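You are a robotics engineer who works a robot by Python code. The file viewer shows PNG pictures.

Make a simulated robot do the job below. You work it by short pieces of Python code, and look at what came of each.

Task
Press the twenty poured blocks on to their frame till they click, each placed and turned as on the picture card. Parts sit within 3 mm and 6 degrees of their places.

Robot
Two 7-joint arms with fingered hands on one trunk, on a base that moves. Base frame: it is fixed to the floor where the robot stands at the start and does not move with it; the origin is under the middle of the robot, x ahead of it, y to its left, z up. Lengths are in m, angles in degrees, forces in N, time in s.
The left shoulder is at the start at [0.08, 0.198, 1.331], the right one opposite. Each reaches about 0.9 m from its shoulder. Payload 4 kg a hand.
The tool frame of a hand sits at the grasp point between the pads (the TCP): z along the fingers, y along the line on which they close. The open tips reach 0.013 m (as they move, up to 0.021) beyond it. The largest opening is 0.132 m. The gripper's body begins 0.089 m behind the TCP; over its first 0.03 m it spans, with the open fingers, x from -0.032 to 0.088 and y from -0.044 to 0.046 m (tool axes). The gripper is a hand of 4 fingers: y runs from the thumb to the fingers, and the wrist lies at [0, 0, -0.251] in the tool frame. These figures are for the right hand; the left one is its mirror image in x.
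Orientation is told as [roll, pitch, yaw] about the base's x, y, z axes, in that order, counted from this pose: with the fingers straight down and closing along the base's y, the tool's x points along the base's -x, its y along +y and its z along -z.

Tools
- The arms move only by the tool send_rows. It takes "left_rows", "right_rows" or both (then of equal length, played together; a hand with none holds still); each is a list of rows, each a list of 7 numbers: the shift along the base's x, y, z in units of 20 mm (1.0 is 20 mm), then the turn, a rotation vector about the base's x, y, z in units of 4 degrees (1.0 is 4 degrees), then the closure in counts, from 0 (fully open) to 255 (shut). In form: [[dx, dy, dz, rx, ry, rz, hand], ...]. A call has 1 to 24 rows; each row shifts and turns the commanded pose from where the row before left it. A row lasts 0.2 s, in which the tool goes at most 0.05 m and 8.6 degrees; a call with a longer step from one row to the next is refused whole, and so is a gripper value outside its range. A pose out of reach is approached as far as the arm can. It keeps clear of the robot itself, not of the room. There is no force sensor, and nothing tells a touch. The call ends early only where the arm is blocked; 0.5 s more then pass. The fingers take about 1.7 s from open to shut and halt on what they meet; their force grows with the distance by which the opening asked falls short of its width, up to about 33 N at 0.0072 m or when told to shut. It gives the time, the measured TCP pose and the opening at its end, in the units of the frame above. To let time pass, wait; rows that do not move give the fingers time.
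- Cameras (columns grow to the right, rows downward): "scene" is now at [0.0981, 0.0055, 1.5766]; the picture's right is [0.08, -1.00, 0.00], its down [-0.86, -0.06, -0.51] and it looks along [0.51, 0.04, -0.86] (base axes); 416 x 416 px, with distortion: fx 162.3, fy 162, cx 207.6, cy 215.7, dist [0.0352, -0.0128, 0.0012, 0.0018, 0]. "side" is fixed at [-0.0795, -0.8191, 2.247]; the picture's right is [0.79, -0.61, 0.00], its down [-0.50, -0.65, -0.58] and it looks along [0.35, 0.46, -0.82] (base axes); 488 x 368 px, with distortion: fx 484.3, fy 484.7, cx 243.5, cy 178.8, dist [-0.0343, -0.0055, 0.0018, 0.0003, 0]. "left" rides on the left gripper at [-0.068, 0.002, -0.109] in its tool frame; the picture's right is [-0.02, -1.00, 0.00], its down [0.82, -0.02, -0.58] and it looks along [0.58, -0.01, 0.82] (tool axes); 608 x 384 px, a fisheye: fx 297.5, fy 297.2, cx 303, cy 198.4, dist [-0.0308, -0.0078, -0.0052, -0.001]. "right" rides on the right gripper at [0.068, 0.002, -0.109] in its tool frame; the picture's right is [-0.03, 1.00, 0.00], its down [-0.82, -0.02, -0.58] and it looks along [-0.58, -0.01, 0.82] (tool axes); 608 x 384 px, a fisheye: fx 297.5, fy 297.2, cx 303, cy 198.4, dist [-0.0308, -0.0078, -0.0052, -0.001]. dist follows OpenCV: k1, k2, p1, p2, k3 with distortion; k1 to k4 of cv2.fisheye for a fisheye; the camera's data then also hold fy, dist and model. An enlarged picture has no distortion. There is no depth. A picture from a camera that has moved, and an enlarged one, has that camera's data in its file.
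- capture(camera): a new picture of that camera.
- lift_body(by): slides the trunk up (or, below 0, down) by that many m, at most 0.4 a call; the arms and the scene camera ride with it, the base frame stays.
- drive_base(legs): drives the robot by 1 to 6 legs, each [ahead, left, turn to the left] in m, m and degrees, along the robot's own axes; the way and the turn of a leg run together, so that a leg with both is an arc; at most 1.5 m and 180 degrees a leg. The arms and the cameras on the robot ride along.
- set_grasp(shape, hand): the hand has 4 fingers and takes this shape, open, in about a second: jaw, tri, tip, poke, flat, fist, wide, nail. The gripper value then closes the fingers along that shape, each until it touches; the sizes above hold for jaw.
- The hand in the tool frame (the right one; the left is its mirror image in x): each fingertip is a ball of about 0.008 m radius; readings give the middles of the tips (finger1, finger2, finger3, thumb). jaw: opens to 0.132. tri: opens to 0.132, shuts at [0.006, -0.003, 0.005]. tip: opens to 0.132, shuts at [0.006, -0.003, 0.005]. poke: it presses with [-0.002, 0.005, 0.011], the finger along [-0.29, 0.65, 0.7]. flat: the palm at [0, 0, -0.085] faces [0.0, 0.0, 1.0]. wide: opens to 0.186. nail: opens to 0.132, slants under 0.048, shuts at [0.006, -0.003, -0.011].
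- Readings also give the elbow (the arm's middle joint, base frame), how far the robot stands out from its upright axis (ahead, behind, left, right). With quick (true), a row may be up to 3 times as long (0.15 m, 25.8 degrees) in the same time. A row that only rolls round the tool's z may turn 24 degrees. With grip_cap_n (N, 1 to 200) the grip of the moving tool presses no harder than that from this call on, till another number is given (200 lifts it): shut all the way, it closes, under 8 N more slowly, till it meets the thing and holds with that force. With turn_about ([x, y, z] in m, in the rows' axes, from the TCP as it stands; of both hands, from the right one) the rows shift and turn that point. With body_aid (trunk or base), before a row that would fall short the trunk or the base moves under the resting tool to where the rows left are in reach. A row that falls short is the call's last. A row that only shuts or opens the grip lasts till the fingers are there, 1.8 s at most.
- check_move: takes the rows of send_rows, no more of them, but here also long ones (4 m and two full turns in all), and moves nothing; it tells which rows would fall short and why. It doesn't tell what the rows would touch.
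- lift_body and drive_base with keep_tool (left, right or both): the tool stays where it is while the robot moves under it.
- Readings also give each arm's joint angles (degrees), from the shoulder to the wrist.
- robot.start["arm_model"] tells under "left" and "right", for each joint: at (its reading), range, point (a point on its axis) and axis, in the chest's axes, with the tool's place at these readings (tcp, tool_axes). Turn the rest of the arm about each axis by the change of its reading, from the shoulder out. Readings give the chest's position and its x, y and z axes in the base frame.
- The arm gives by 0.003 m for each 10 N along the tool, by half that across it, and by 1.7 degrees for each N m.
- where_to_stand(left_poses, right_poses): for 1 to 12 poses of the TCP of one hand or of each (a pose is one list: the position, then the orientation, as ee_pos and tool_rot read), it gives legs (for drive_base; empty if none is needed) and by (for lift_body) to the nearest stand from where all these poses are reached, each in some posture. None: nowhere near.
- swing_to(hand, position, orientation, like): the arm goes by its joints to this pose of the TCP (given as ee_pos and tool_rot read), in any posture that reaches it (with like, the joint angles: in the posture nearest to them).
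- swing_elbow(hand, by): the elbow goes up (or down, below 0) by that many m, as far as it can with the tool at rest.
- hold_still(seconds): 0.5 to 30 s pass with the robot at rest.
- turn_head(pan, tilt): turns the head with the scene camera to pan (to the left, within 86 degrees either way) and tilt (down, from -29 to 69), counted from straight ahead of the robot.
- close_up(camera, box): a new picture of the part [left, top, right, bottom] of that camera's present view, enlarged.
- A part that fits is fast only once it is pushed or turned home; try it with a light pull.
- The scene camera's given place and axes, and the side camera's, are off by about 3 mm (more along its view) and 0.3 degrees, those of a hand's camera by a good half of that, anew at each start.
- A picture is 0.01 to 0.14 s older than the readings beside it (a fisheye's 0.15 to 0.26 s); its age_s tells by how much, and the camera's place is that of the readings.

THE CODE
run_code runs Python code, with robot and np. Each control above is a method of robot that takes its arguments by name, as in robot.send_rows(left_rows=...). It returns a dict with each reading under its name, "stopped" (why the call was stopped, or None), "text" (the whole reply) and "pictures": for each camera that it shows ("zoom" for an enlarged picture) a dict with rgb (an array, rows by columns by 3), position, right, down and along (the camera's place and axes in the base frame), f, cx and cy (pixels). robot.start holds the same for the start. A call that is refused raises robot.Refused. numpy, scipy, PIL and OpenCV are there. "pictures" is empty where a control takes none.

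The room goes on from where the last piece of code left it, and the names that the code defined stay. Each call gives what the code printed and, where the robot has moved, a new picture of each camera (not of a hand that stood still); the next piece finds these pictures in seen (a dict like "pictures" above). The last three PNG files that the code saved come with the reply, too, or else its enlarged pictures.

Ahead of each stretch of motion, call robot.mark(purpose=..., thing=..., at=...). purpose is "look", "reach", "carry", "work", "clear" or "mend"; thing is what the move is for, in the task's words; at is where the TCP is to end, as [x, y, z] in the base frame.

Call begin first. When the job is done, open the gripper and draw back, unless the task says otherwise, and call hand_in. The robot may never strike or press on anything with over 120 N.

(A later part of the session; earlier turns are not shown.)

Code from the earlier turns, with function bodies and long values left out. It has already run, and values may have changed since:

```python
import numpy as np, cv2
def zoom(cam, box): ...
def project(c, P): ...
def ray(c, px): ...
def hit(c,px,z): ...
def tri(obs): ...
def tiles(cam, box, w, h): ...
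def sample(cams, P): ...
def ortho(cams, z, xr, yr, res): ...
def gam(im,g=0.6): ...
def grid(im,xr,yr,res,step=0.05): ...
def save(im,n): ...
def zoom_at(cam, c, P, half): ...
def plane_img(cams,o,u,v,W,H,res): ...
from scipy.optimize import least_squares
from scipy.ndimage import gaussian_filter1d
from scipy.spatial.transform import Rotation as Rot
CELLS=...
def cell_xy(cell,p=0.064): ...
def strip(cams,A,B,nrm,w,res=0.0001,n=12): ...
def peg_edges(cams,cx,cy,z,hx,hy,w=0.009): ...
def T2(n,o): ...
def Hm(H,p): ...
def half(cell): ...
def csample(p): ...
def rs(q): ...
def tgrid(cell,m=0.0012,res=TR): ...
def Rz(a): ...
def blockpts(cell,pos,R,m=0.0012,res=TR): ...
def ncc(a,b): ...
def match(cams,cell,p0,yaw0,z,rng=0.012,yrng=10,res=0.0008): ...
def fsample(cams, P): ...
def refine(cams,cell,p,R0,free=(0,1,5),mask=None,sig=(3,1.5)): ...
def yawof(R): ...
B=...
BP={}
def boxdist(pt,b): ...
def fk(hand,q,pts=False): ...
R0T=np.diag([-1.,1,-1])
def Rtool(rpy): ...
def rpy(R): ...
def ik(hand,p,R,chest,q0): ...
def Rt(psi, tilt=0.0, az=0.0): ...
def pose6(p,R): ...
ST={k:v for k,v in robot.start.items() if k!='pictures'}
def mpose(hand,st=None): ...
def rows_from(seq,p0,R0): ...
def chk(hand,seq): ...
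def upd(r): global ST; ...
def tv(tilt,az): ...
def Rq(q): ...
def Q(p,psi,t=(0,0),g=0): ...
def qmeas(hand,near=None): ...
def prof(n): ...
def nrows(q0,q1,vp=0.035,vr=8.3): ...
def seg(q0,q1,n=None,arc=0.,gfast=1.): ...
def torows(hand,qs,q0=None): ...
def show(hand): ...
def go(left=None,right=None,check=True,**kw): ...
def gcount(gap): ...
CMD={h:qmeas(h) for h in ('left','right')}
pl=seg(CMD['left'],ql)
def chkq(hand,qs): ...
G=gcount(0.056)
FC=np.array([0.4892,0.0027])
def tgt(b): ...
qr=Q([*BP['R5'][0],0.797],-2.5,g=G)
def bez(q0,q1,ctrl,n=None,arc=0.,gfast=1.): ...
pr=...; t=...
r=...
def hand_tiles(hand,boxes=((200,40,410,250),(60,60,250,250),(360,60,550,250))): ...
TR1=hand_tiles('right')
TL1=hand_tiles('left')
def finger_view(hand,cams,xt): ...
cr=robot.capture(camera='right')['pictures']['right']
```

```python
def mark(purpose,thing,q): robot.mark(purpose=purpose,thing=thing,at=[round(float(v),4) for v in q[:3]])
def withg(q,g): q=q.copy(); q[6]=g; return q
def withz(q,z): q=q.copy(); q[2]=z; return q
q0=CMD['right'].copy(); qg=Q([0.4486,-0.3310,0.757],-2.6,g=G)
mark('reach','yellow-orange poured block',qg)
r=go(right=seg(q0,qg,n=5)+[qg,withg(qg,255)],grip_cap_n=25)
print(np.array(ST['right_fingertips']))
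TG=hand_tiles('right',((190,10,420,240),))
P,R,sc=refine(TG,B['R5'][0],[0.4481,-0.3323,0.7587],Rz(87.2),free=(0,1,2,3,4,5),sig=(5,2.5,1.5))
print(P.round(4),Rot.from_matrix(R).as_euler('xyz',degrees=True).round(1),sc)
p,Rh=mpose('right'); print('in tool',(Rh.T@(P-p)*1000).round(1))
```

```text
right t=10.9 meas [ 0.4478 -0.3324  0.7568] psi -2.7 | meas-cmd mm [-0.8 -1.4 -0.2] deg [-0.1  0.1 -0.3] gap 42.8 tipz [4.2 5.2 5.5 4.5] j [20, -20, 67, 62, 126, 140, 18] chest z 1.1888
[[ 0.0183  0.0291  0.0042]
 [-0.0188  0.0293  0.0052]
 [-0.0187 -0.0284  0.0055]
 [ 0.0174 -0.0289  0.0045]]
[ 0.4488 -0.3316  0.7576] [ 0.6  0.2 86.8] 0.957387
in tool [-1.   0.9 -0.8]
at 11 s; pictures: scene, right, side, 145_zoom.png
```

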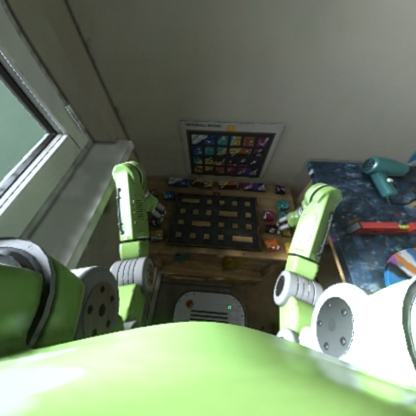

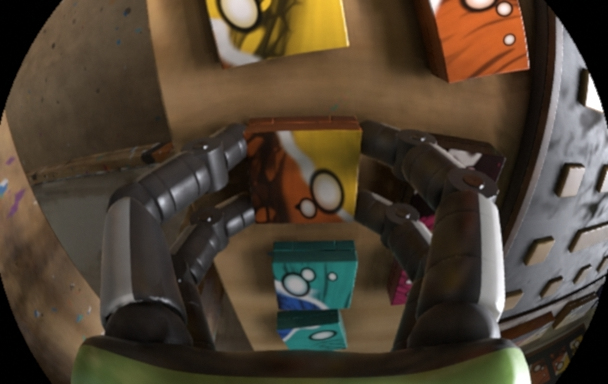

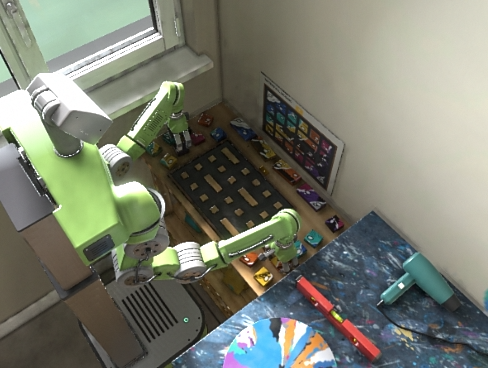

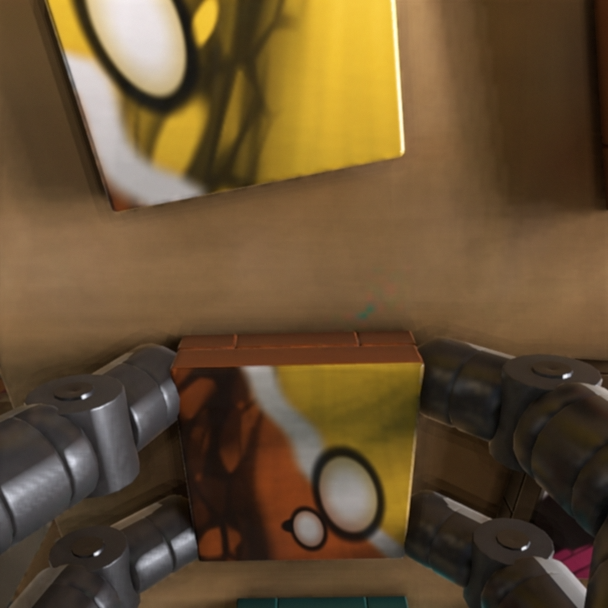

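```python
def transfer(q0,q1,zc,ctrl=None,up=3,down=2,n=None,gfast=1.0,lean_up=False):
    # rise, travel at height zc, sink: one flowing path
    a=withz(q0,zc); b=withz(q1,zc)
    mid=bez(a,b,ctrl,n,gfast=gfast) if ctrl is not None else seg(a,b,n,gfast=gfast)
    out=[]
    if up:
        dz=zc-q0[2]
        for f in {1:[],2:[0.45],3:[0.22,0.62],4:[0.12,0.35,0.68]}[up]: out.append(withz(q0,q0[2]+dz*f))
        mid[0][2]=zc-0.08*dz
    out+=mid
    if down:
        dz=zc-q1[2]; out[-1][2]=zc-0.2*dz
        for f in {1:[1],2:[0.7,1],3:[0.55,0.85,1]}[down]: out.append(withz(q1,zc-dz*f))
    return out
q0=CMD['right'].copy(); q1=Q([*tgt('R5'),0.757+0.018+0.005],-90,g=255)
mark('carry','yellow-orange poured block',q1)
path=transfer(q0,q1,0.797,ctrl=(0.47,-0.12)); print(len(path))
r=go(right=path)
```

```text
20
right t=15.3 meas [0.3931 0.0977 0.779 ] psi -90.2 | meas-cmd mm [-0.1 -1.  -1. ] deg [-0.2 -0.1 -0.2] gap 42.7 tipz [4.2 5.2 5.5 4.5] j [-44, 0, 43, 75, 108, 162, 151] chest z 1.1879
at 15 s; pictures: scene, right, side
```

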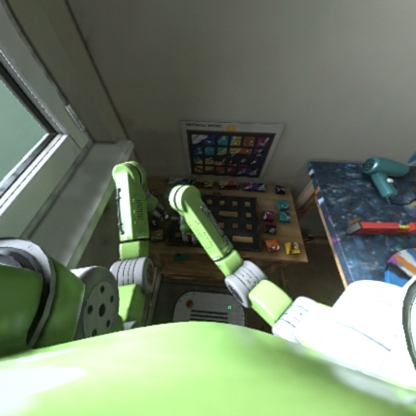

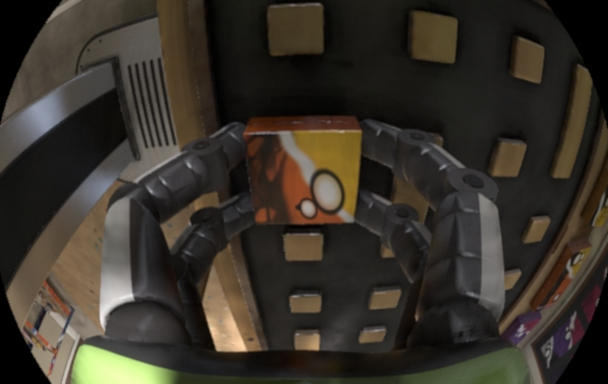

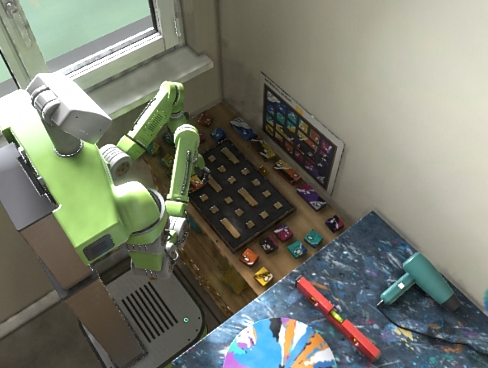

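```python
PLACED={}
def raysegdist(c,P,A,Bp):
    # distance between segments c->P (many) and A->B
    ts=np.linspace(0,1,9); best=np.full(len(P),9.)
    d=P-c; L=np.linalg.norm(d,axis=1); d=d/L[:,None]
    for t in ts:
        X=A+(Bp-A)*t-c; s=np.clip(d@X,0,L); best=np.minimum(best,np.linalg.norm(X-d*s[:,None],axis=1))
    return best
def raybox(c,P,ctr,R,h):
    o=R.T@(c-ctr); d=(P-c)@R; d=np.where(abs(d)<1e-9,1e-9,d)
    t1=(-h-o)/d; t2=(h-o)/d; tn=np.minimum(t1,t2).max(1); tf=np.maximum(t1,t2).min(1)
    return (tn<tf)&(tn<0.995)&(tf>0)
def occluded(hand,c,P,boxes=(),mg=0.002):
    p,R=mpose(hand); occ=np.zeros(len(P),bool)
    for t in ST[hand+'_fingertips']:
        sx=t[0]; sy=np.sign(t[1]); ty=abs(t[1])
        k=np.clip((0.074-ty)/0.04,0,1.3)
        ch=[(sx,sy*ty,t[2]),(sx,sy*(ty+0.010*k),-0.016),(sx,sy*(0.056+(ty-0.033)*0.2),-0.046),(sx,sy*0.028,-0.09)]
        ch=[p+R@np.array(v) for v in ch]
        for (A,Bp),r_ in zip(zip(ch[:-1],ch[1:]),(0.0095,0.013,0.016)): occ|=raysegdist(c,P,A,Bp)<r_+mg
    occ|=raybox(c,P,p+R@[0,0,-0.11],R,np.array([0.036,0.048,0.027]))
    for ctr,Rb,h in boxes: occ|=raybox(c,P,ctr,Rb,h)
    return occ
def bbox(b,P,R,mg=0.002,H=0.018): return (P-R[:,2]*H/2,R,np.array([*half(B[b][0]),H/2])+mg)
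PEG=dict(h=0.012,r=0.0015,hp=0.006)
def sil(cl,n,e,G=PEG):
    # silhouette of a peg side, as offset along n in the plane of the peg tops (frame axes); cl camera, e nominal centre of the top
    u=(cl[:2]-e)@n; w=cl[2]; outs=[]
    for cz in (-G['r'],-G['hp']+G.get('rb',0)):
        r=G['r'] if cz==-G['r'] else G.get('rb',0)
        cu=G['h']-r; d=np.array([cu-u,cz-w]); L=np.hypot(*d); a=np.arctan2(d[0],-d[1])+np.arcsin(r/L)
        outs.append(u+w*np.tan(a))
    return max(outs)
def peg_obs(hand,cams,Fp,FR,boxes,w=0.0025,skip=(),maxd=0.33):
    c=cams[0]['position']; cl=FR.T@(c-Fp); obs=[]
    for cell in CELLS:
        if cell in skip: continue
        ext=0.032*(cell[2]-1)
        for n in map(np.array,((1.,0),(-1.,0),(0,1.),(0,-1.))):
            tg=np.array([-n[1],n[0]]); e=cell_xy(cell)+n*(ext if n[1] else 0); l=0.012+(ext if n[0] else 0)
            so=sil(cl,n,e)
            for t in np.arange(-l+0.006,l-0.0059,0.004):
                C=e+n*so+tg*t
                if np.linalg.norm(np.r_[C,0]-cl)>maxd: continue
                obs.append((cell,n,e,C,tg))
    s=np.arange(-w,w+1e-6,0.0001)
    C=np.array([o[3] for o in obs]); N=np.array([o[1] for o in obs]); TGv=np.array([o[4] for o in obs])
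    W=lambda X: Fp+X[...,0:1]*FR[:,0]+X[...,1:2]*FR[:,1]
    occ=np.zeros(len(obs),bool)
    for k in (-0.0015,0.0015): occ|=occluded(hand,c,W(C+N*k),boxes) if hand else False
    X=C[:,None,None]+N[:,None,None]*s[None,:,None,None]+TGv[:,None,None]*np.linspace(-0.0012,0.0012,5)[None,None,:,None]
    im,ok=fsample(cams,W(X).reshape(len(obs),-1,3)); im=im.reshape(len(obs),len(s),5,3).mean(2); ok=ok.all(1)&~occ
    out=[]
    for i,o in enumerate(obs):
        if not ok[i]: continue
        pr=im[i]; a=pr[:6].mean(0); b_=pr[-6:].mean(0)
        if not(a[0]>1.25*a[2] and a[0]>1.5*b_[0] and b_[0]<1.35*b_[2]+4): continue
        g=gaussian_filter1d(pr[:,0],2,order=1); j=np.argmin(g)
        # outermost strong fall
        cand=[k for k in range(3,len(g)-3) if g[k]<=g[k-1] and g[k]<=g[k+1] and g[k]<0.35*g[j]]
        if not cand: continue
        j=cand[-1]; dj=0.5*(g[j-1]-g[j+1])/(g[j-1]-2*g[j]+g[j+1]+1e-9)
        out.append((o[0],o[1],o[2],W(o[3]+o[1]*(s[j]+dj*0.0001))))
    return out
def peg_res(obs,c,Fp,FR,G=PEG):
    cl=FR.T@(c-Fp); out=[]
    for cell,n,e,X in obs:
        d=FR.T@(X-c); x=cl[:2]-d[:2]*cl[2]/d[2]
        out.append(((x-e)@n-sil(cl,n,e,G))*1000*min(1,0.15/np.linalg.norm(d)))
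    return np.array(out)
def fit_frame(hand,cams,Fp,FR,boxes,skip=(),geo=False,it=3):
    c=cams[0]['position']
    for k in range(it):
        obs=peg_obs(hand,cams,Fp,FR,boxes,w=(0.004,0.002,0.0015)[k],skip=skip)
        def ps(q):
            dR=Rot.from_rotvec(np.radians(q[3:6])).as_matrix(); return Fp+q[:3]*1e-3,dR@FR
        def gg(q): return dict(h=PEG['h']+q[6]*1e-3,r=PEG['r']+q[7]*1e-3,hp=PEG['hp']+q[8]*1e-3) if geo else PEG
        s=least_squares(lambda q:np.r_[peg_res(obs,c,*ps(q),gg(q)),q[3:5]*0.5,q[6:]*0.1],np.zeros(9 if geo else 6),loss='soft_l1',f_scale=0.1)
        Fp,FR=ps(s.x)
    if geo: print(gg(s.x))
    return Fp,FR,obs,np.median(abs(s.fun))
BOXES=((215,95,395,255),(200,0,410,130),(200,215,410,345),(380,0,560,190),(50,0,230,190),(380,170,560,340),(50,170,230,340))
TH=hand_tiles('right',BOXES); print([t['f'] for t in TH])
p,Rh=mpose('right')
P,R,sc=refine(TH[:1],B['R5'][0],p+[0,0,0.001],Rz(0),free=(0,1,2,3,4,5),sig=(5,2.5,1.5))
print('block',P.round(4),Rot.from_matrix(R).as_euler('xyz',degrees=True).round(2),sc,'in tool',(Rh.T@(P-p)*1000).round(1))
Fp0=np.array([*FC,0.758])
for geo in (True,False):
    Fp,FR,obs,med=fit_frame('right',TH,Fp0,np.eye(3),[bbox('R5',P,R)],geo=geo)
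    print('frame',Fp.round(4),Rot.from_matrix(FR).as_euler('xyz',degrees=True).round(2),len(obs),med)
    Pb=P-R[:,2]*0.018
    print('rel',((FR.T@(Pb-Fp)-[*cell_xy(B['R5'][0]),0])*1000).round(2),Rot.from_matrix(FR.T@R).as_euler('xyz',degrees=True).round(2))
def overlay(c,Fp,FR,obs=(),blocks=()):
    im=gam(c['rgb'],0.7).copy()
    for cell in CELLS:
        h=half(cell)-0.012; X=np.array([[*(cell_xy(cell)+h*s),0] for s in ((1,1),(1,-1),(-1,-1),(-1,1))])@FR.T+Fp
        if ((X-c['position'])@c['along']).min()>0.03: cv2.polylines(im,[(project(c,X)*16).astype(np.int32)],True,(0,255,0),1,cv2.LINE_AA,4)
    for o in obs:
        if (o[3]-c['position'])@c['along']>0.03: cv2.circle(im,tuple((project(c,o[3])*16).astype(int)),24,(255,0,0),-1,cv2.LINE_AA,4)
    for b,P,R in blocks:
        h=half(B[b][0])
        for dz in (0,-0.018):
            X=np.array([[*(h*s),dz] for s in ((1,1),(1,-1),(-1,-1),(-1,1))])@R.T+P
            if ((X-c['position'])@c['along']).min()>0.03: cv2.polylines(im,[(project(c,X)*16).astype(np.int32)],True,(0,255,255),1,cv2.LINE_AA,4)
    return im
ov=[overlay(t,Fp,FR,obs,[('R5',P,R)]) for t in TH]
save(np.vstack([np.hstack(ov[:3]),np.hstack([ov[3],ov[5],ov[6]])]),'a.png')
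```

```text
[925.1, 667.4, 739.9, 287.4, 287.4, 497.9, 514.4]
block [0.3945 0.0978 0.7805] [-0.09  0.26 -0.69] 0.96952057 in tool [ 0.1  1.4 -1.5]
{'h': np.float64(0.01207002449097017), 'r': np.float64(0.0019557104372148353), 'hp': np.float64(0.005768205801912066)}
frame [0.4888 0.0012 0.7569] [ 0.01 -0.28 -0.03] 115 0.026314116295174383
rel [1.63 0.6  6.02] [-0.1   0.54 -0.66]
frame [0.4888 0.0012 0.7567] [ 0.08 -0.26 -0.02] 115 0.06432063212640751
rel [1.61 0.6  6.08] [-0.17  0.52 -0.67]
at 15 s; pictures: a.png
```

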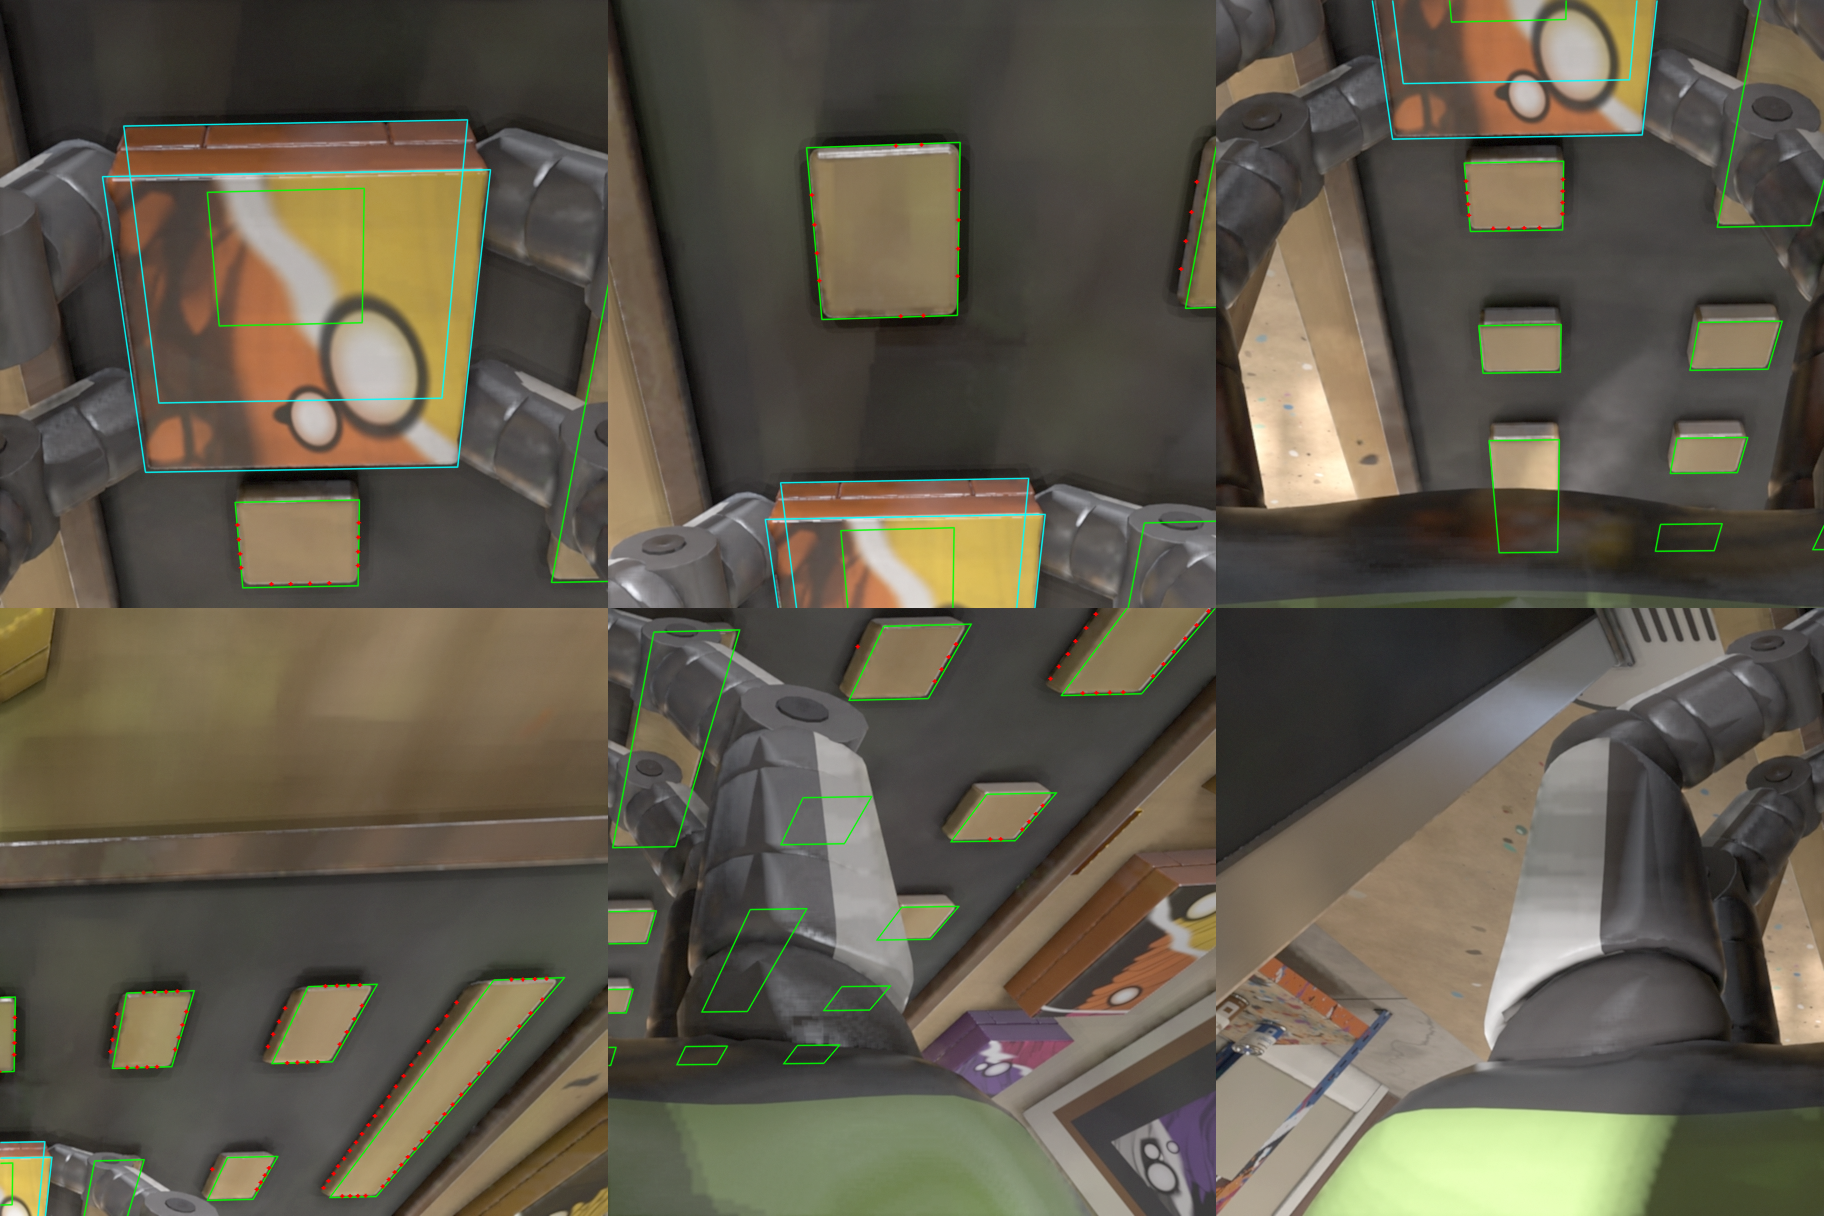

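```python
PEG=dict(h=0.01207,r=0.00195,hp=0.0058)
INTOOL={}
def toq(p,R,near,g):
    zz=-R[:,2]; ax=np.cross([0,0,1],zz); s=np.linalg.norm(ax); rv=ax/max(s,1e-9)*np.arctan2(s,zz[2])
    psi=yawof(Rot.from_rotvec(-rv).as_matrix()@R@R0T); psi+=360*np.round((near-psi)/360)
    return Q(p,psi,np.degrees(rv[:2]),g)
def eul(R): return Rot.from_matrix(R).as_euler('xyz',degrees=True)
def blockmask(hand,c,b,P,R,boxes=(),mg=-0.001):
    X=blockpts(B[b][0],P,R); sub=X[::4,::4]
    occ=occluded(hand,c,sub.reshape(-1,3),boxes,mg=mg).reshape(sub.shape[:2])
    return cv2.resize((~occ).astype(np.uint8),(X.shape[1],X.shape[0]),interpolation=cv2.INTER_NEAREST)>0
M={}
def measure(hand,b,guess=None,img='a.png',boxes=BOXES,held=True):
    T=hand_tiles(hand,boxes); p,Rh=mpose(hand); c=T[0]['position']
    if guess is None: P0,R0=p+Rh@INTOOL[b][0],Rh@INTOOL[b][1]
    else: P0,R0=guess
    TT=T[:1] if B[b][0][2]==1 else T
    P,R,sc=refine(TT,B[b][0],P0,R0,free=(0,1,2,3,4,5),sig=(5,2.5,1.5),mask=blockmask(hand,c,b,P0,R0))
    if held: INTOOL[b]=(Rh.T@(P-p),Rh.T@R)
    bx=[bbox(b,P,R)]+[bbox(o,Fp0+[*cell_xy(B[o][0]),0.012],np.eye(3),mg=0.003) for o in PLACED if o!=b]
    Fp,FR,obs,med=fit_frame(hand,T,Fp0,np.eye(3),bx,skip=[B[o][0] for o in PLACED]+[B[b][0]])
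    Pb=P-R[:,2]*0.018; rel=FR.T@(Pb-Fp)-[*cell_xy(B[b][0]),0]
    print('%s sc %.3f intool %s | frame %s %s n=%d med %.3f | REL mm %s deg %s'%(b,sc,(Rh.T@(P-p)*1000).round(1),Fp.round(4),eul(FR).round(2),len(obs),med,(rel*1000).round(2),eul(FR.T@R).round(2)))
    M.update(P=P,R=R,Fp=Fp,FR=FR,rel=rel,T=T,obs=obs,sc=sc)
    if img:
        ov=[overlay(t,Fp,FR,obs,[(b,P,R)]) for t in T[:3]]; save(np.hstack(ov),img)
    return M
def corrected(hand,b,height,level=1.0):
    # commanded pose that puts the block's underside 'height' over the peg top, centred and square
    P,R,Fp,FR=M['P'],M['R'],M['Fp'],M['FR']; Pb=P-R[:,2]*0.018
    rv=Rot.from_matrix(FR@R.T).as_rotvec(); rv[:2]*=level; dR=Rot.from_rotvec(rv).as_matrix()
    want=Fp+FR@np.array([*cell_xy(B[b][0]),height]); p,Rh=mpose(hand)
    pn=want+dR@(p-Pb); q=CMD[hand]
    return toq(q[:3]+(pn-p),dR@Rq(q),q[3],q[6])
INTOOL['R5']=(Rh.T@(P-p),Rh.T@R)
M.update(P=P,R=R,Fp=Fp,FR=FR)
q1=corrected('right','R5',0.0012); print((q1-CMD['right']).round(4))
mark('carry','yellow-orange poured block',q1)
r=go(right=seg(CMD['right'],q1,n=2))
m=measure('right','R5')
```

```text
[-0.0017 -0.0007 -0.0049  0.6695  0.1671 -0.5245  0.    ]
right t=16.1 meas [0.3911 0.0983 0.775 ] psi -89.4 | meas-cmd mm [-0.4  0.3 -0.1] deg [-0.1 -0.3 -0.1] gap 42.7 tipz [4.2 5.2 5.5 4.5] j [-44, 0, 41, 76, 108, 160, 152] chest z 1.1879
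R5 sc 0.970 intool [-1.1  1.5 -1.4] | frame [0.4885 0.0012 0.7585] [-0.12 -0.44  0.07] n=118 med 0.023 | REL mm [0.34 0.08 0.92] deg [-0.02  0.05 -0.02]
at 16 s; pictures: scene, right, side, a.png
```

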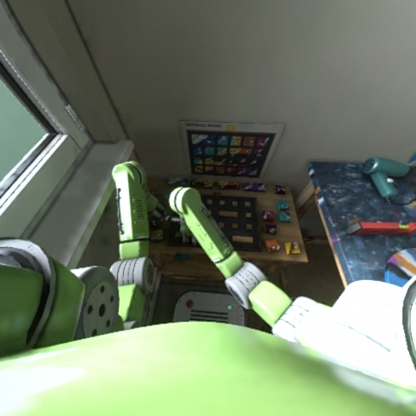

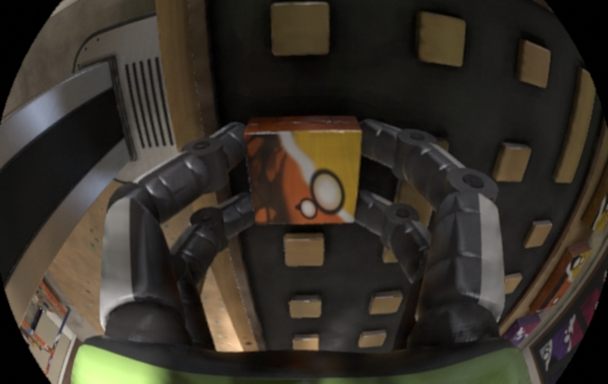

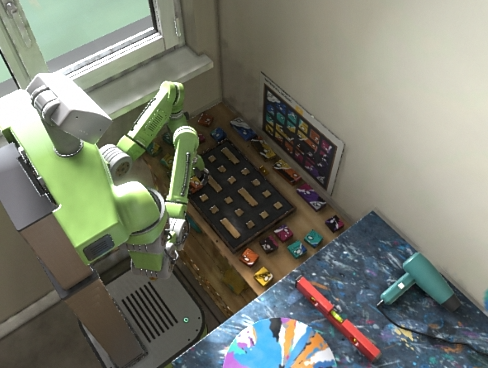

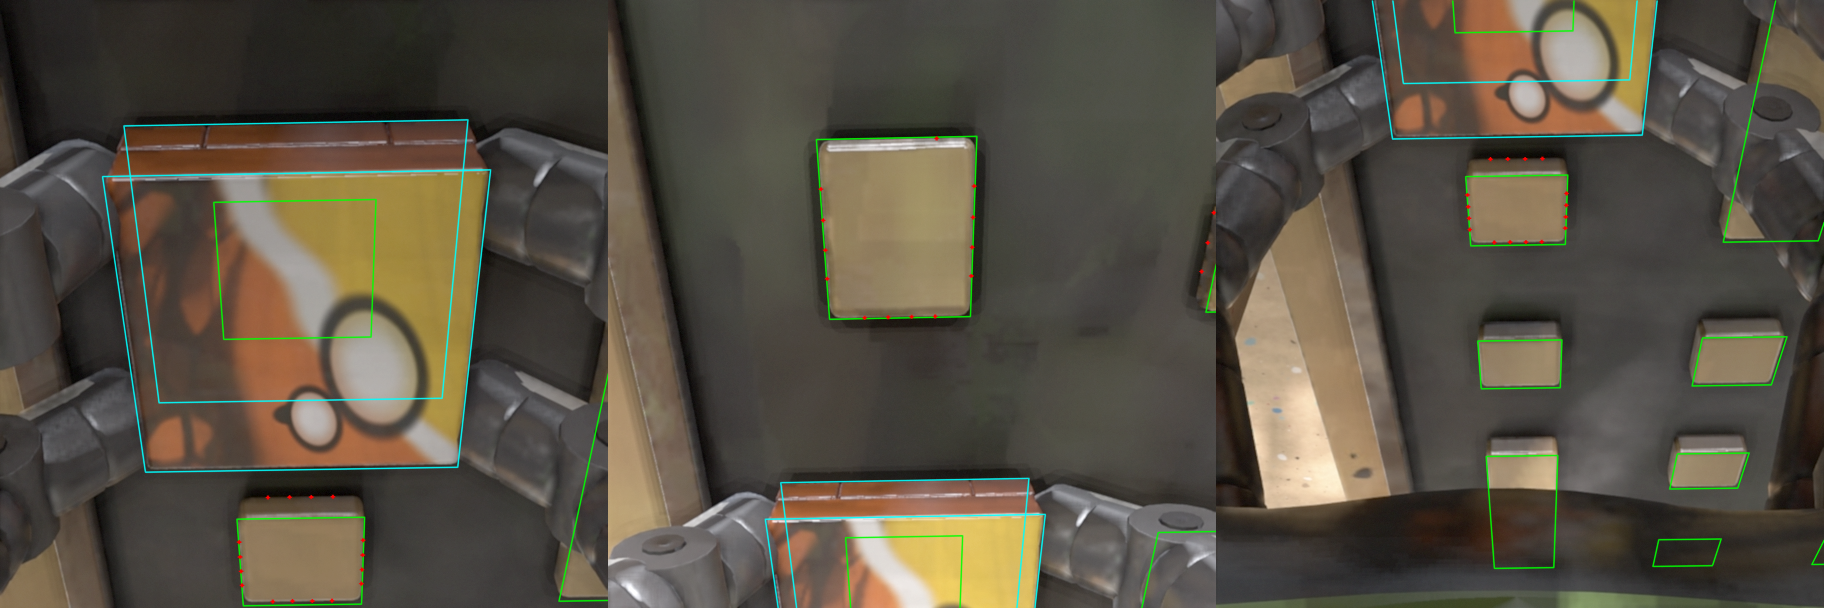

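```python
qs=[corrected('right','R5',h) for h in (0.0,-0.002,-0.004,-0.006)]
mark('work','yellow-orange poured block',qs[-1])
r=go(right=qs)
m=measure('right','R5')
```

```text
right t=17.3 meas [0.3914 0.0979 0.7709] psi -89.4 | meas-cmd mm [ 0.2 -0.   2.7] deg [-0.1 -0.3 -0. ] gap 42.7 tipz [4.2 5.2 5.5 4.5] j [-44, 1, 39, 78, 110, 159, 153] chest z 1.1879
R5 sc 0.967 intool [ 0.4 -0.4  0.6] | frame [0.4876 0.0025 0.7585] [-0.06 -0.19  0.03] n=117 med 0.028 | REL mm [-0.52 -0.22 -5.79] deg [-0.27 -0.11  0.05]
at 17 s; pictures: scene, right, side, a.png
```

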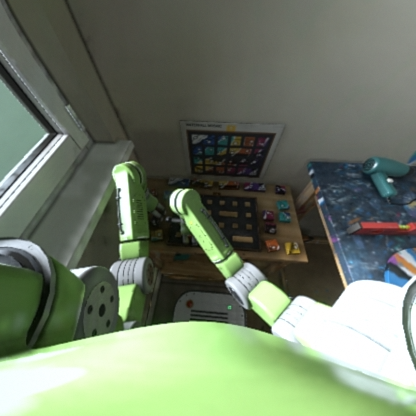

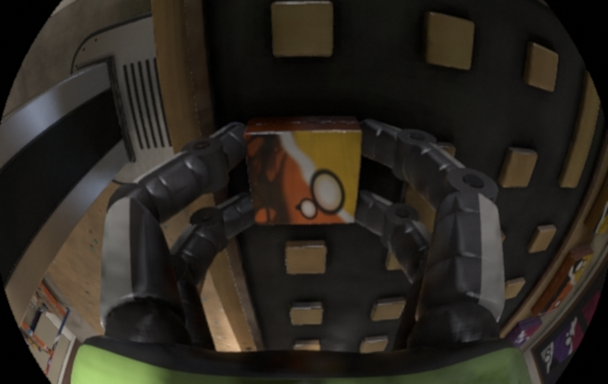

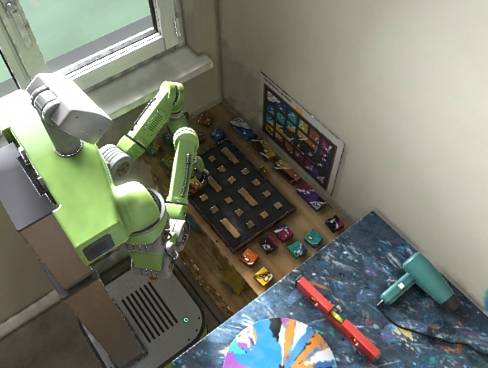

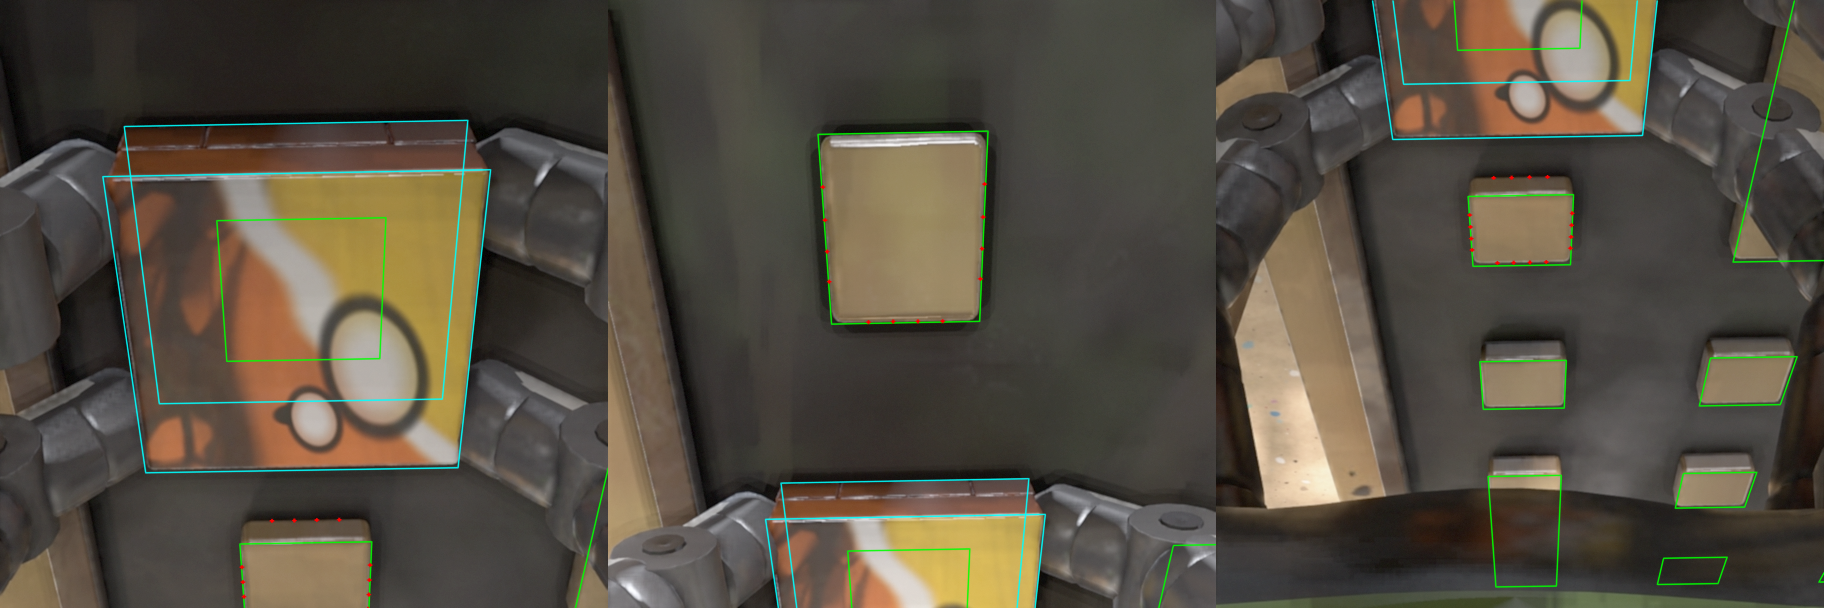

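```python
r=robot.capture(camera='right'); print(r.keys(), r['text']); print(r['pictures']['right']['position'], TH[0]['position'], M['T'][0]['position'])
r=robot.check_move(right_rows=[[0,0,0,0,0,0,255]]); print(r['text'])
```

```text
dict_keys(['stopped', 'text', 'taken', 'pictures']) taken
[0.3905 0.1672 0.8788] [0.3959 0.1666 0.889 ] [0.3905 0.1672 0.8788]
every row is in reach
right fingertips at the last pose, as now bent (base frame): [[0.42, 0.115, 0.764], [0.42, 0.079, 0.764], [0.363, 0.079, 0.763], [0.363, 0.115, 0.763]]
at 17 s; pictures: scene, side
```

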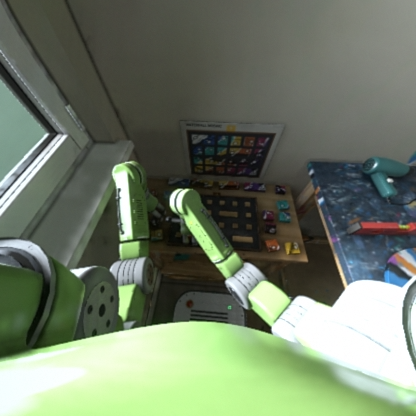

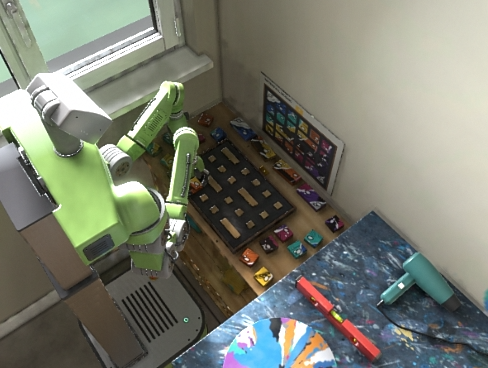

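```python
qseat=CMD['right'].copy()
qs=[withz(qseat,qseat[2]-d) for d in (0.002,0.004,0.006,0.006)]
r=go(right=qs)
m=measure('right','R5'); print('cam z',M['T'][0]['position'])
```

```text
right t=18.2 meas [0.3914 0.099  0.7672] psi -89.5 | meas-cmd mm [0.2 1.1 5. ] deg [-0.2 -0.1 -0.2] gap 43.0 tipz [4.2 5.2 3.9 4.3] j [-44, 2, 37, 78, 111, 158, 154] chest z 1.1883
R5 sc 0.968 intool [-1.2  1.9 -2. ] | frame [0.4894 0.0015 0.758 ] [ 0.06 -0.16 -0.05] n=111 med 0.026 | REL mm [-0.14  0.09 -6.62] deg [-0.2   0.08  0.11]
cam z [0.3923 0.1661 0.8774]
at 18 s; pictures: scene, side, a.png
```

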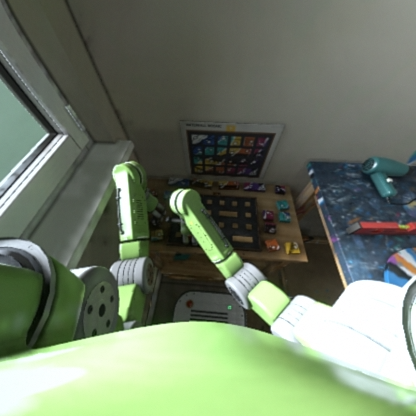

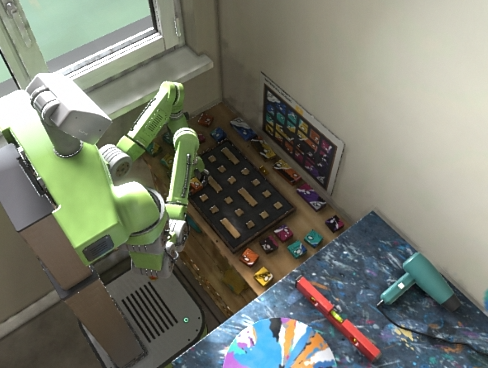

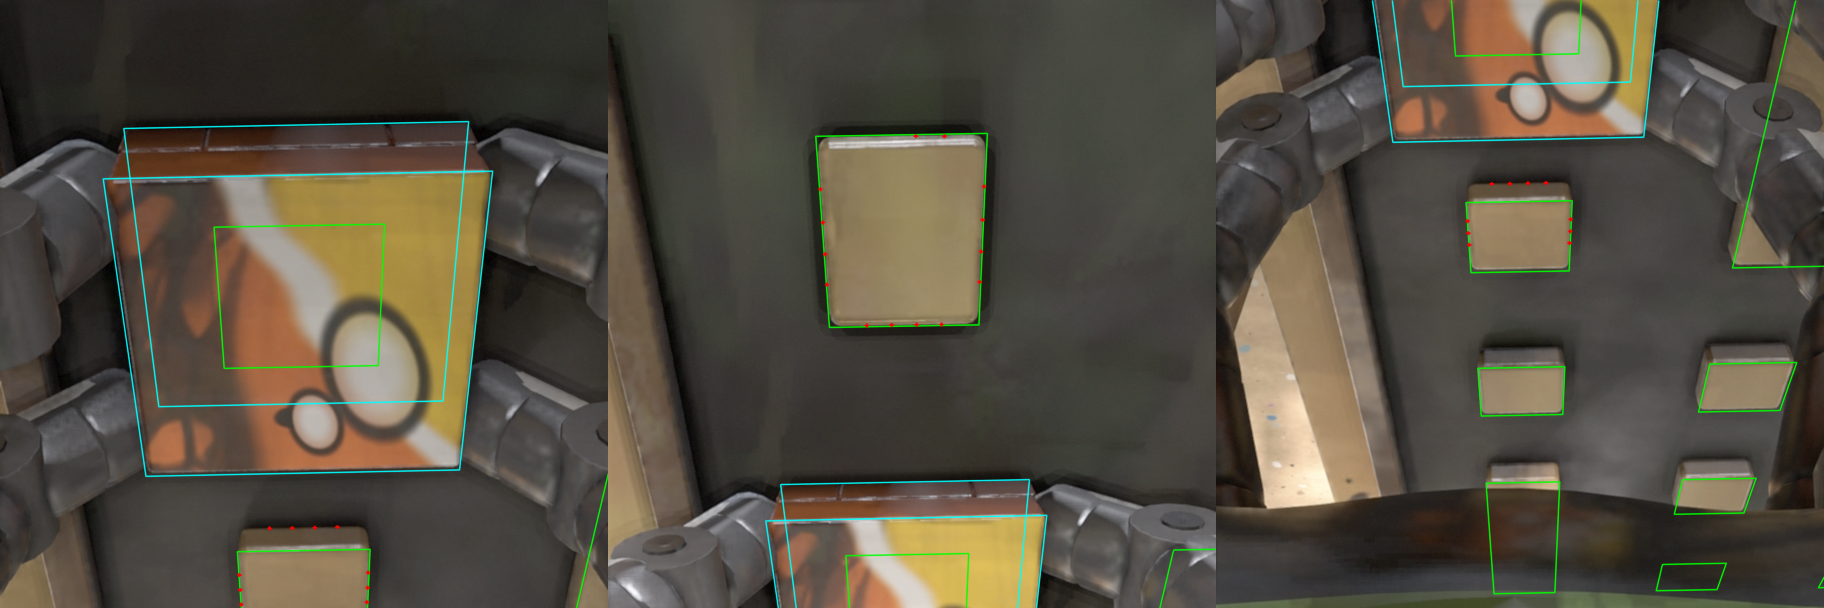

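```python
qs=[withz(qseat,z) for z in (0.7665,0.7690,0.7690)]
r=go(right=qs)
m=measure('right','R5'); print('cam z',M['T'][0]['position'])
```

```text
right t=18.9 meas [0.3915 0.0975 0.7684] psi -89.5 | meas-cmd mm [ 0.3 -0.4 -0.6] deg [-0.2 -0.4  0.2] gap 43.0 tipz [4.2 5.2 3.9 4.3] j [-44, 1, 38, 78, 110, 159, 153] chest z 1.1873
R5 sc 0.968 intool [-0.   1.7 -1.6] | frame [0.4892 0.0013 0.759 ] [-0.05 -0.07 -0.06] n=112 med 0.025 | REL mm [-0.09 -0.05 -6.77] deg [-0.31 -0.01  0.13]
cam z [0.3931 0.1663 0.8783]
at 19 s; pictures: scene, side, a.png
```

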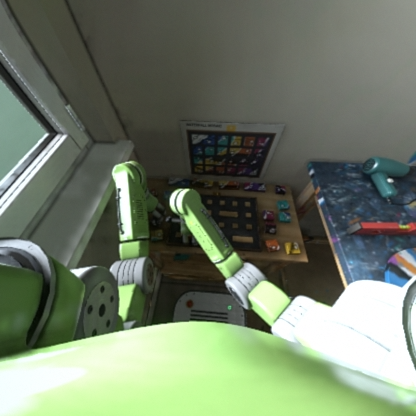

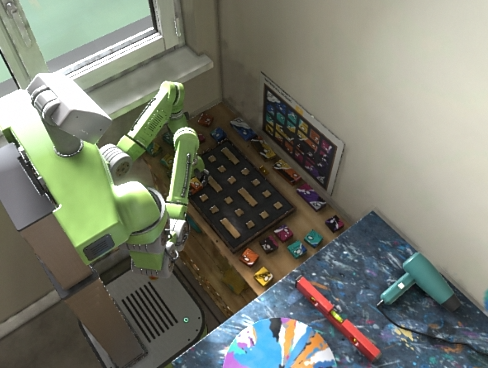

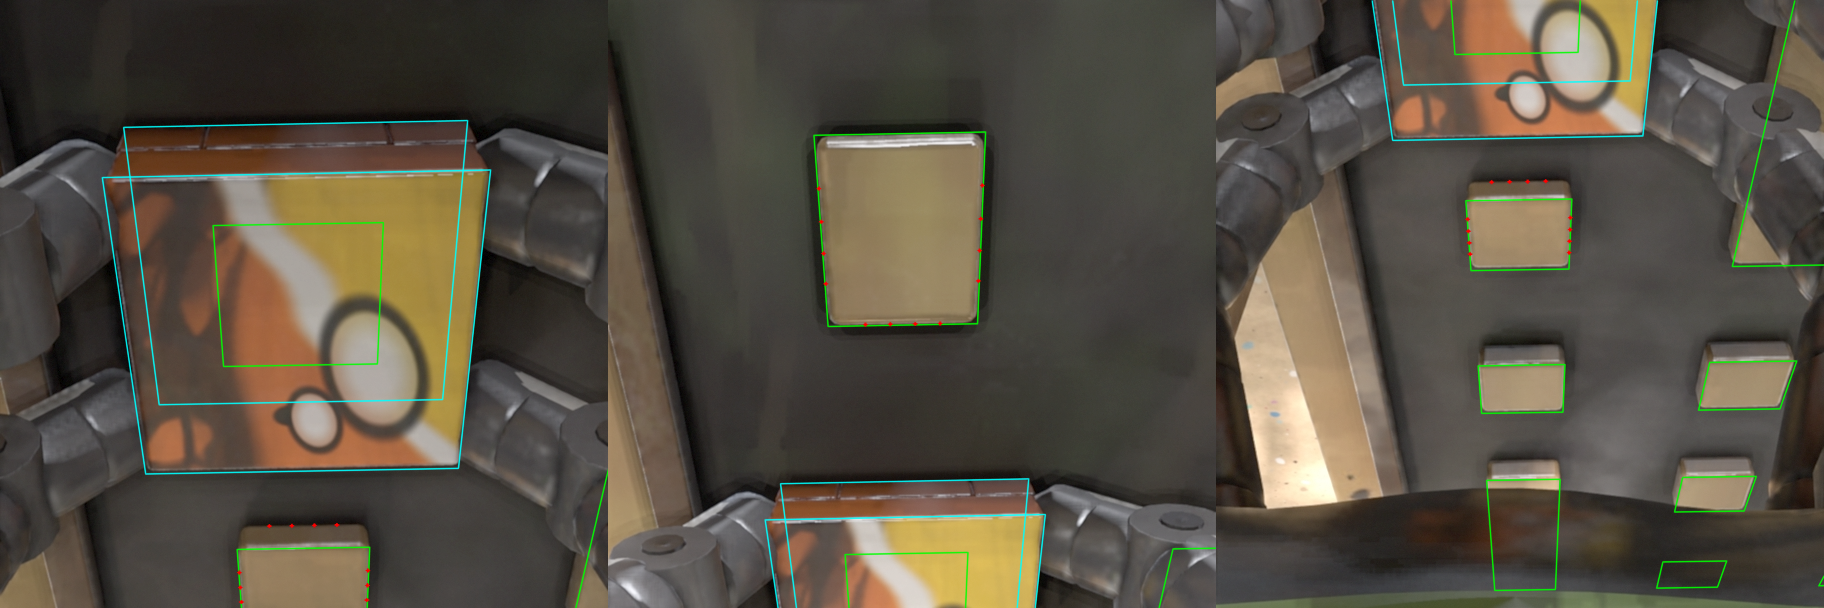

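```python
NAME={'L1':'orange poured block with two bubbles','L2':'blue poured block','L3':'black-orange poured block','L4':'magenta-orange poured block','L5':'teal poured block with a yellow corner','L6':'dark purple poured block','L7':'teal-yellow poured block','L8':'yellow-teal poured block',
'R0':'magenta-black poured block','R1':'teal poured block with one bubble','R2':'magenta-purple poured block','R3':'teal-blue poured block','R4':'black-magenta poured block','R5':'yellow-orange poured block','R6':'orange poured block with three bubbles','R7':'yellow poured block',
'F1':'long white-blue poured block','F2':'long yellow-black poured block','F3':'long yellow-orange poured block','F4':'long purple poured block'}
PLACED['R5']=M['rel'].copy()
ZH=0.795
def release_rows(hand,gopen): 
    q=withg(CMD[hand],gopen); return [q]
q0=withg(CMD['right'],G); q1=Q([*BP['R6'][0],ZH],-74.3,g=G)
path=[q0]+transfer(q0,q1,0.80,ctrl=(0.43,-0.1),down=1)
print(len(path),chkq('right',path+[withz(q1,0.759)]))
```

```text
18 right hand would fall short: row 16, 17 (row 16: the arm would meet the robot's body; short by 0.014 m and 1.0 degrees; another posture of the arm reaches the last pose)
at 19 s; pictures: scene, side
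```

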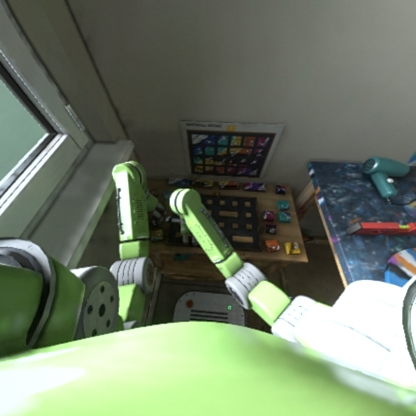

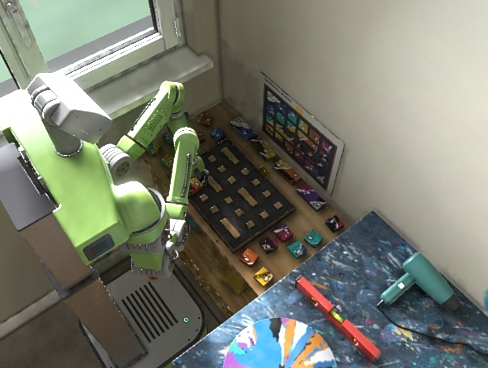

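```python
for tl in (0,2,4,6):
    q1=Q([*BP['R0'][0],ZH],-5.2,tv(tl,174.8),g=G)
    path=[q0]+transfer(q0,q1,0.80,down=1)
    print(tl,len(path),chkq('right',path+[withz(q1,0.757)]))
```

```text
0 22 right hand would fall short: row 23 (row 23: the arm is stretched; short by 0.029 m and 0.0 degrees; the last pose is in reach with the trunk moved by -0.05 m)
2 22 every row is in reach
4 22 every row is in reach
6 22 every row is in reach
at 19 s; pictures: scene, side
```

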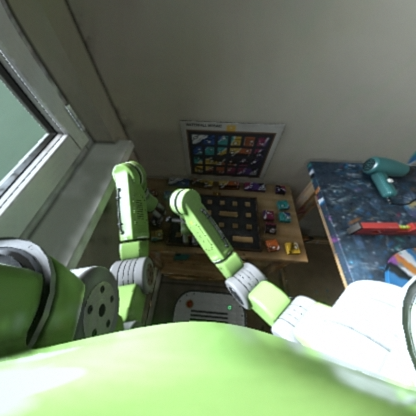

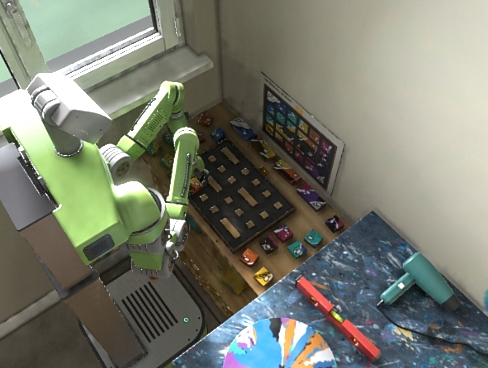

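```python
def locate(hand,b,boxes=((215,60,395,230),),img=None):
    T=hand_tiles(hand,boxes); p,yw=BP[b]; c=T[0]['position']; P0=np.array([*p,0.758])
    mk=blockmask(hand,c,b,P0,Rz(yw))
    P,R,sc=refine(T,B[b][0],P0,Rz(yw),free=(0,1,2,5),sig=(6,2.5,1.5),mask=mk)
    print('%s at %s d %s yaw %.1f (%.1f) sc %.3f'%(b,P.round(4),((P[:2]-p)*1000).round(1),yawof(R),yw,sc))
    if img: save(np.hstack([overlay(t,Fp0,np.eye(3),(),[(b,P,R)]) for t in T]),img)
    M.update(T=T); return P,R,sc
def leave(hand,b,nb,q1,ctrl=None,gopen=G,zc=0.80,n=None):
    q0=withg(CMD[hand],gopen); mark('clear',NAME[b],q0); go(**{hand:[q0]})
    mark('reach',NAME[nb],q1); return go(**{hand:transfer(q0,q1,zc,ctrl=ctrl,down=1,n=n)})
q1=Q([*BP['R0'][0],ZH],-5.2,tv(5,174.8),g=G)
r=leave('right','R5','R0',q1)
P,R,sc=locate('right','R0',img='a.png')
```

```text
right t=20.4 meas [0.3916 0.098  0.7692] psi -89.4 | meas-cmd mm [0.4 0.1 0.2] deg [-0.1 -0.3  0.1] gap 54.5 tipz [4.9 4.3 4.1 5.4] j [-44, 1, 39, 78, 110, 159, 153] chest z 1.1875
right t=25.1 meas [ 0.6968 -0.3377  0.7959] psi -5.4 | meas-cmd mm [-0.3 -2.2  0.9] deg [-0.2  0.1 -0. ] gap 56.9 tipz [4.9 4.3 5.1 5.2] j [13, 52, 17, 26, 146, 109, 47] chest z 1.1887
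R0 at [ 0.6984 -0.3357  0.7583] d [ 1.3 -0.3] yaw -95.6 (-95.2) sc 0.974
at 25 s; pictures: scene, right, side, a.png
```

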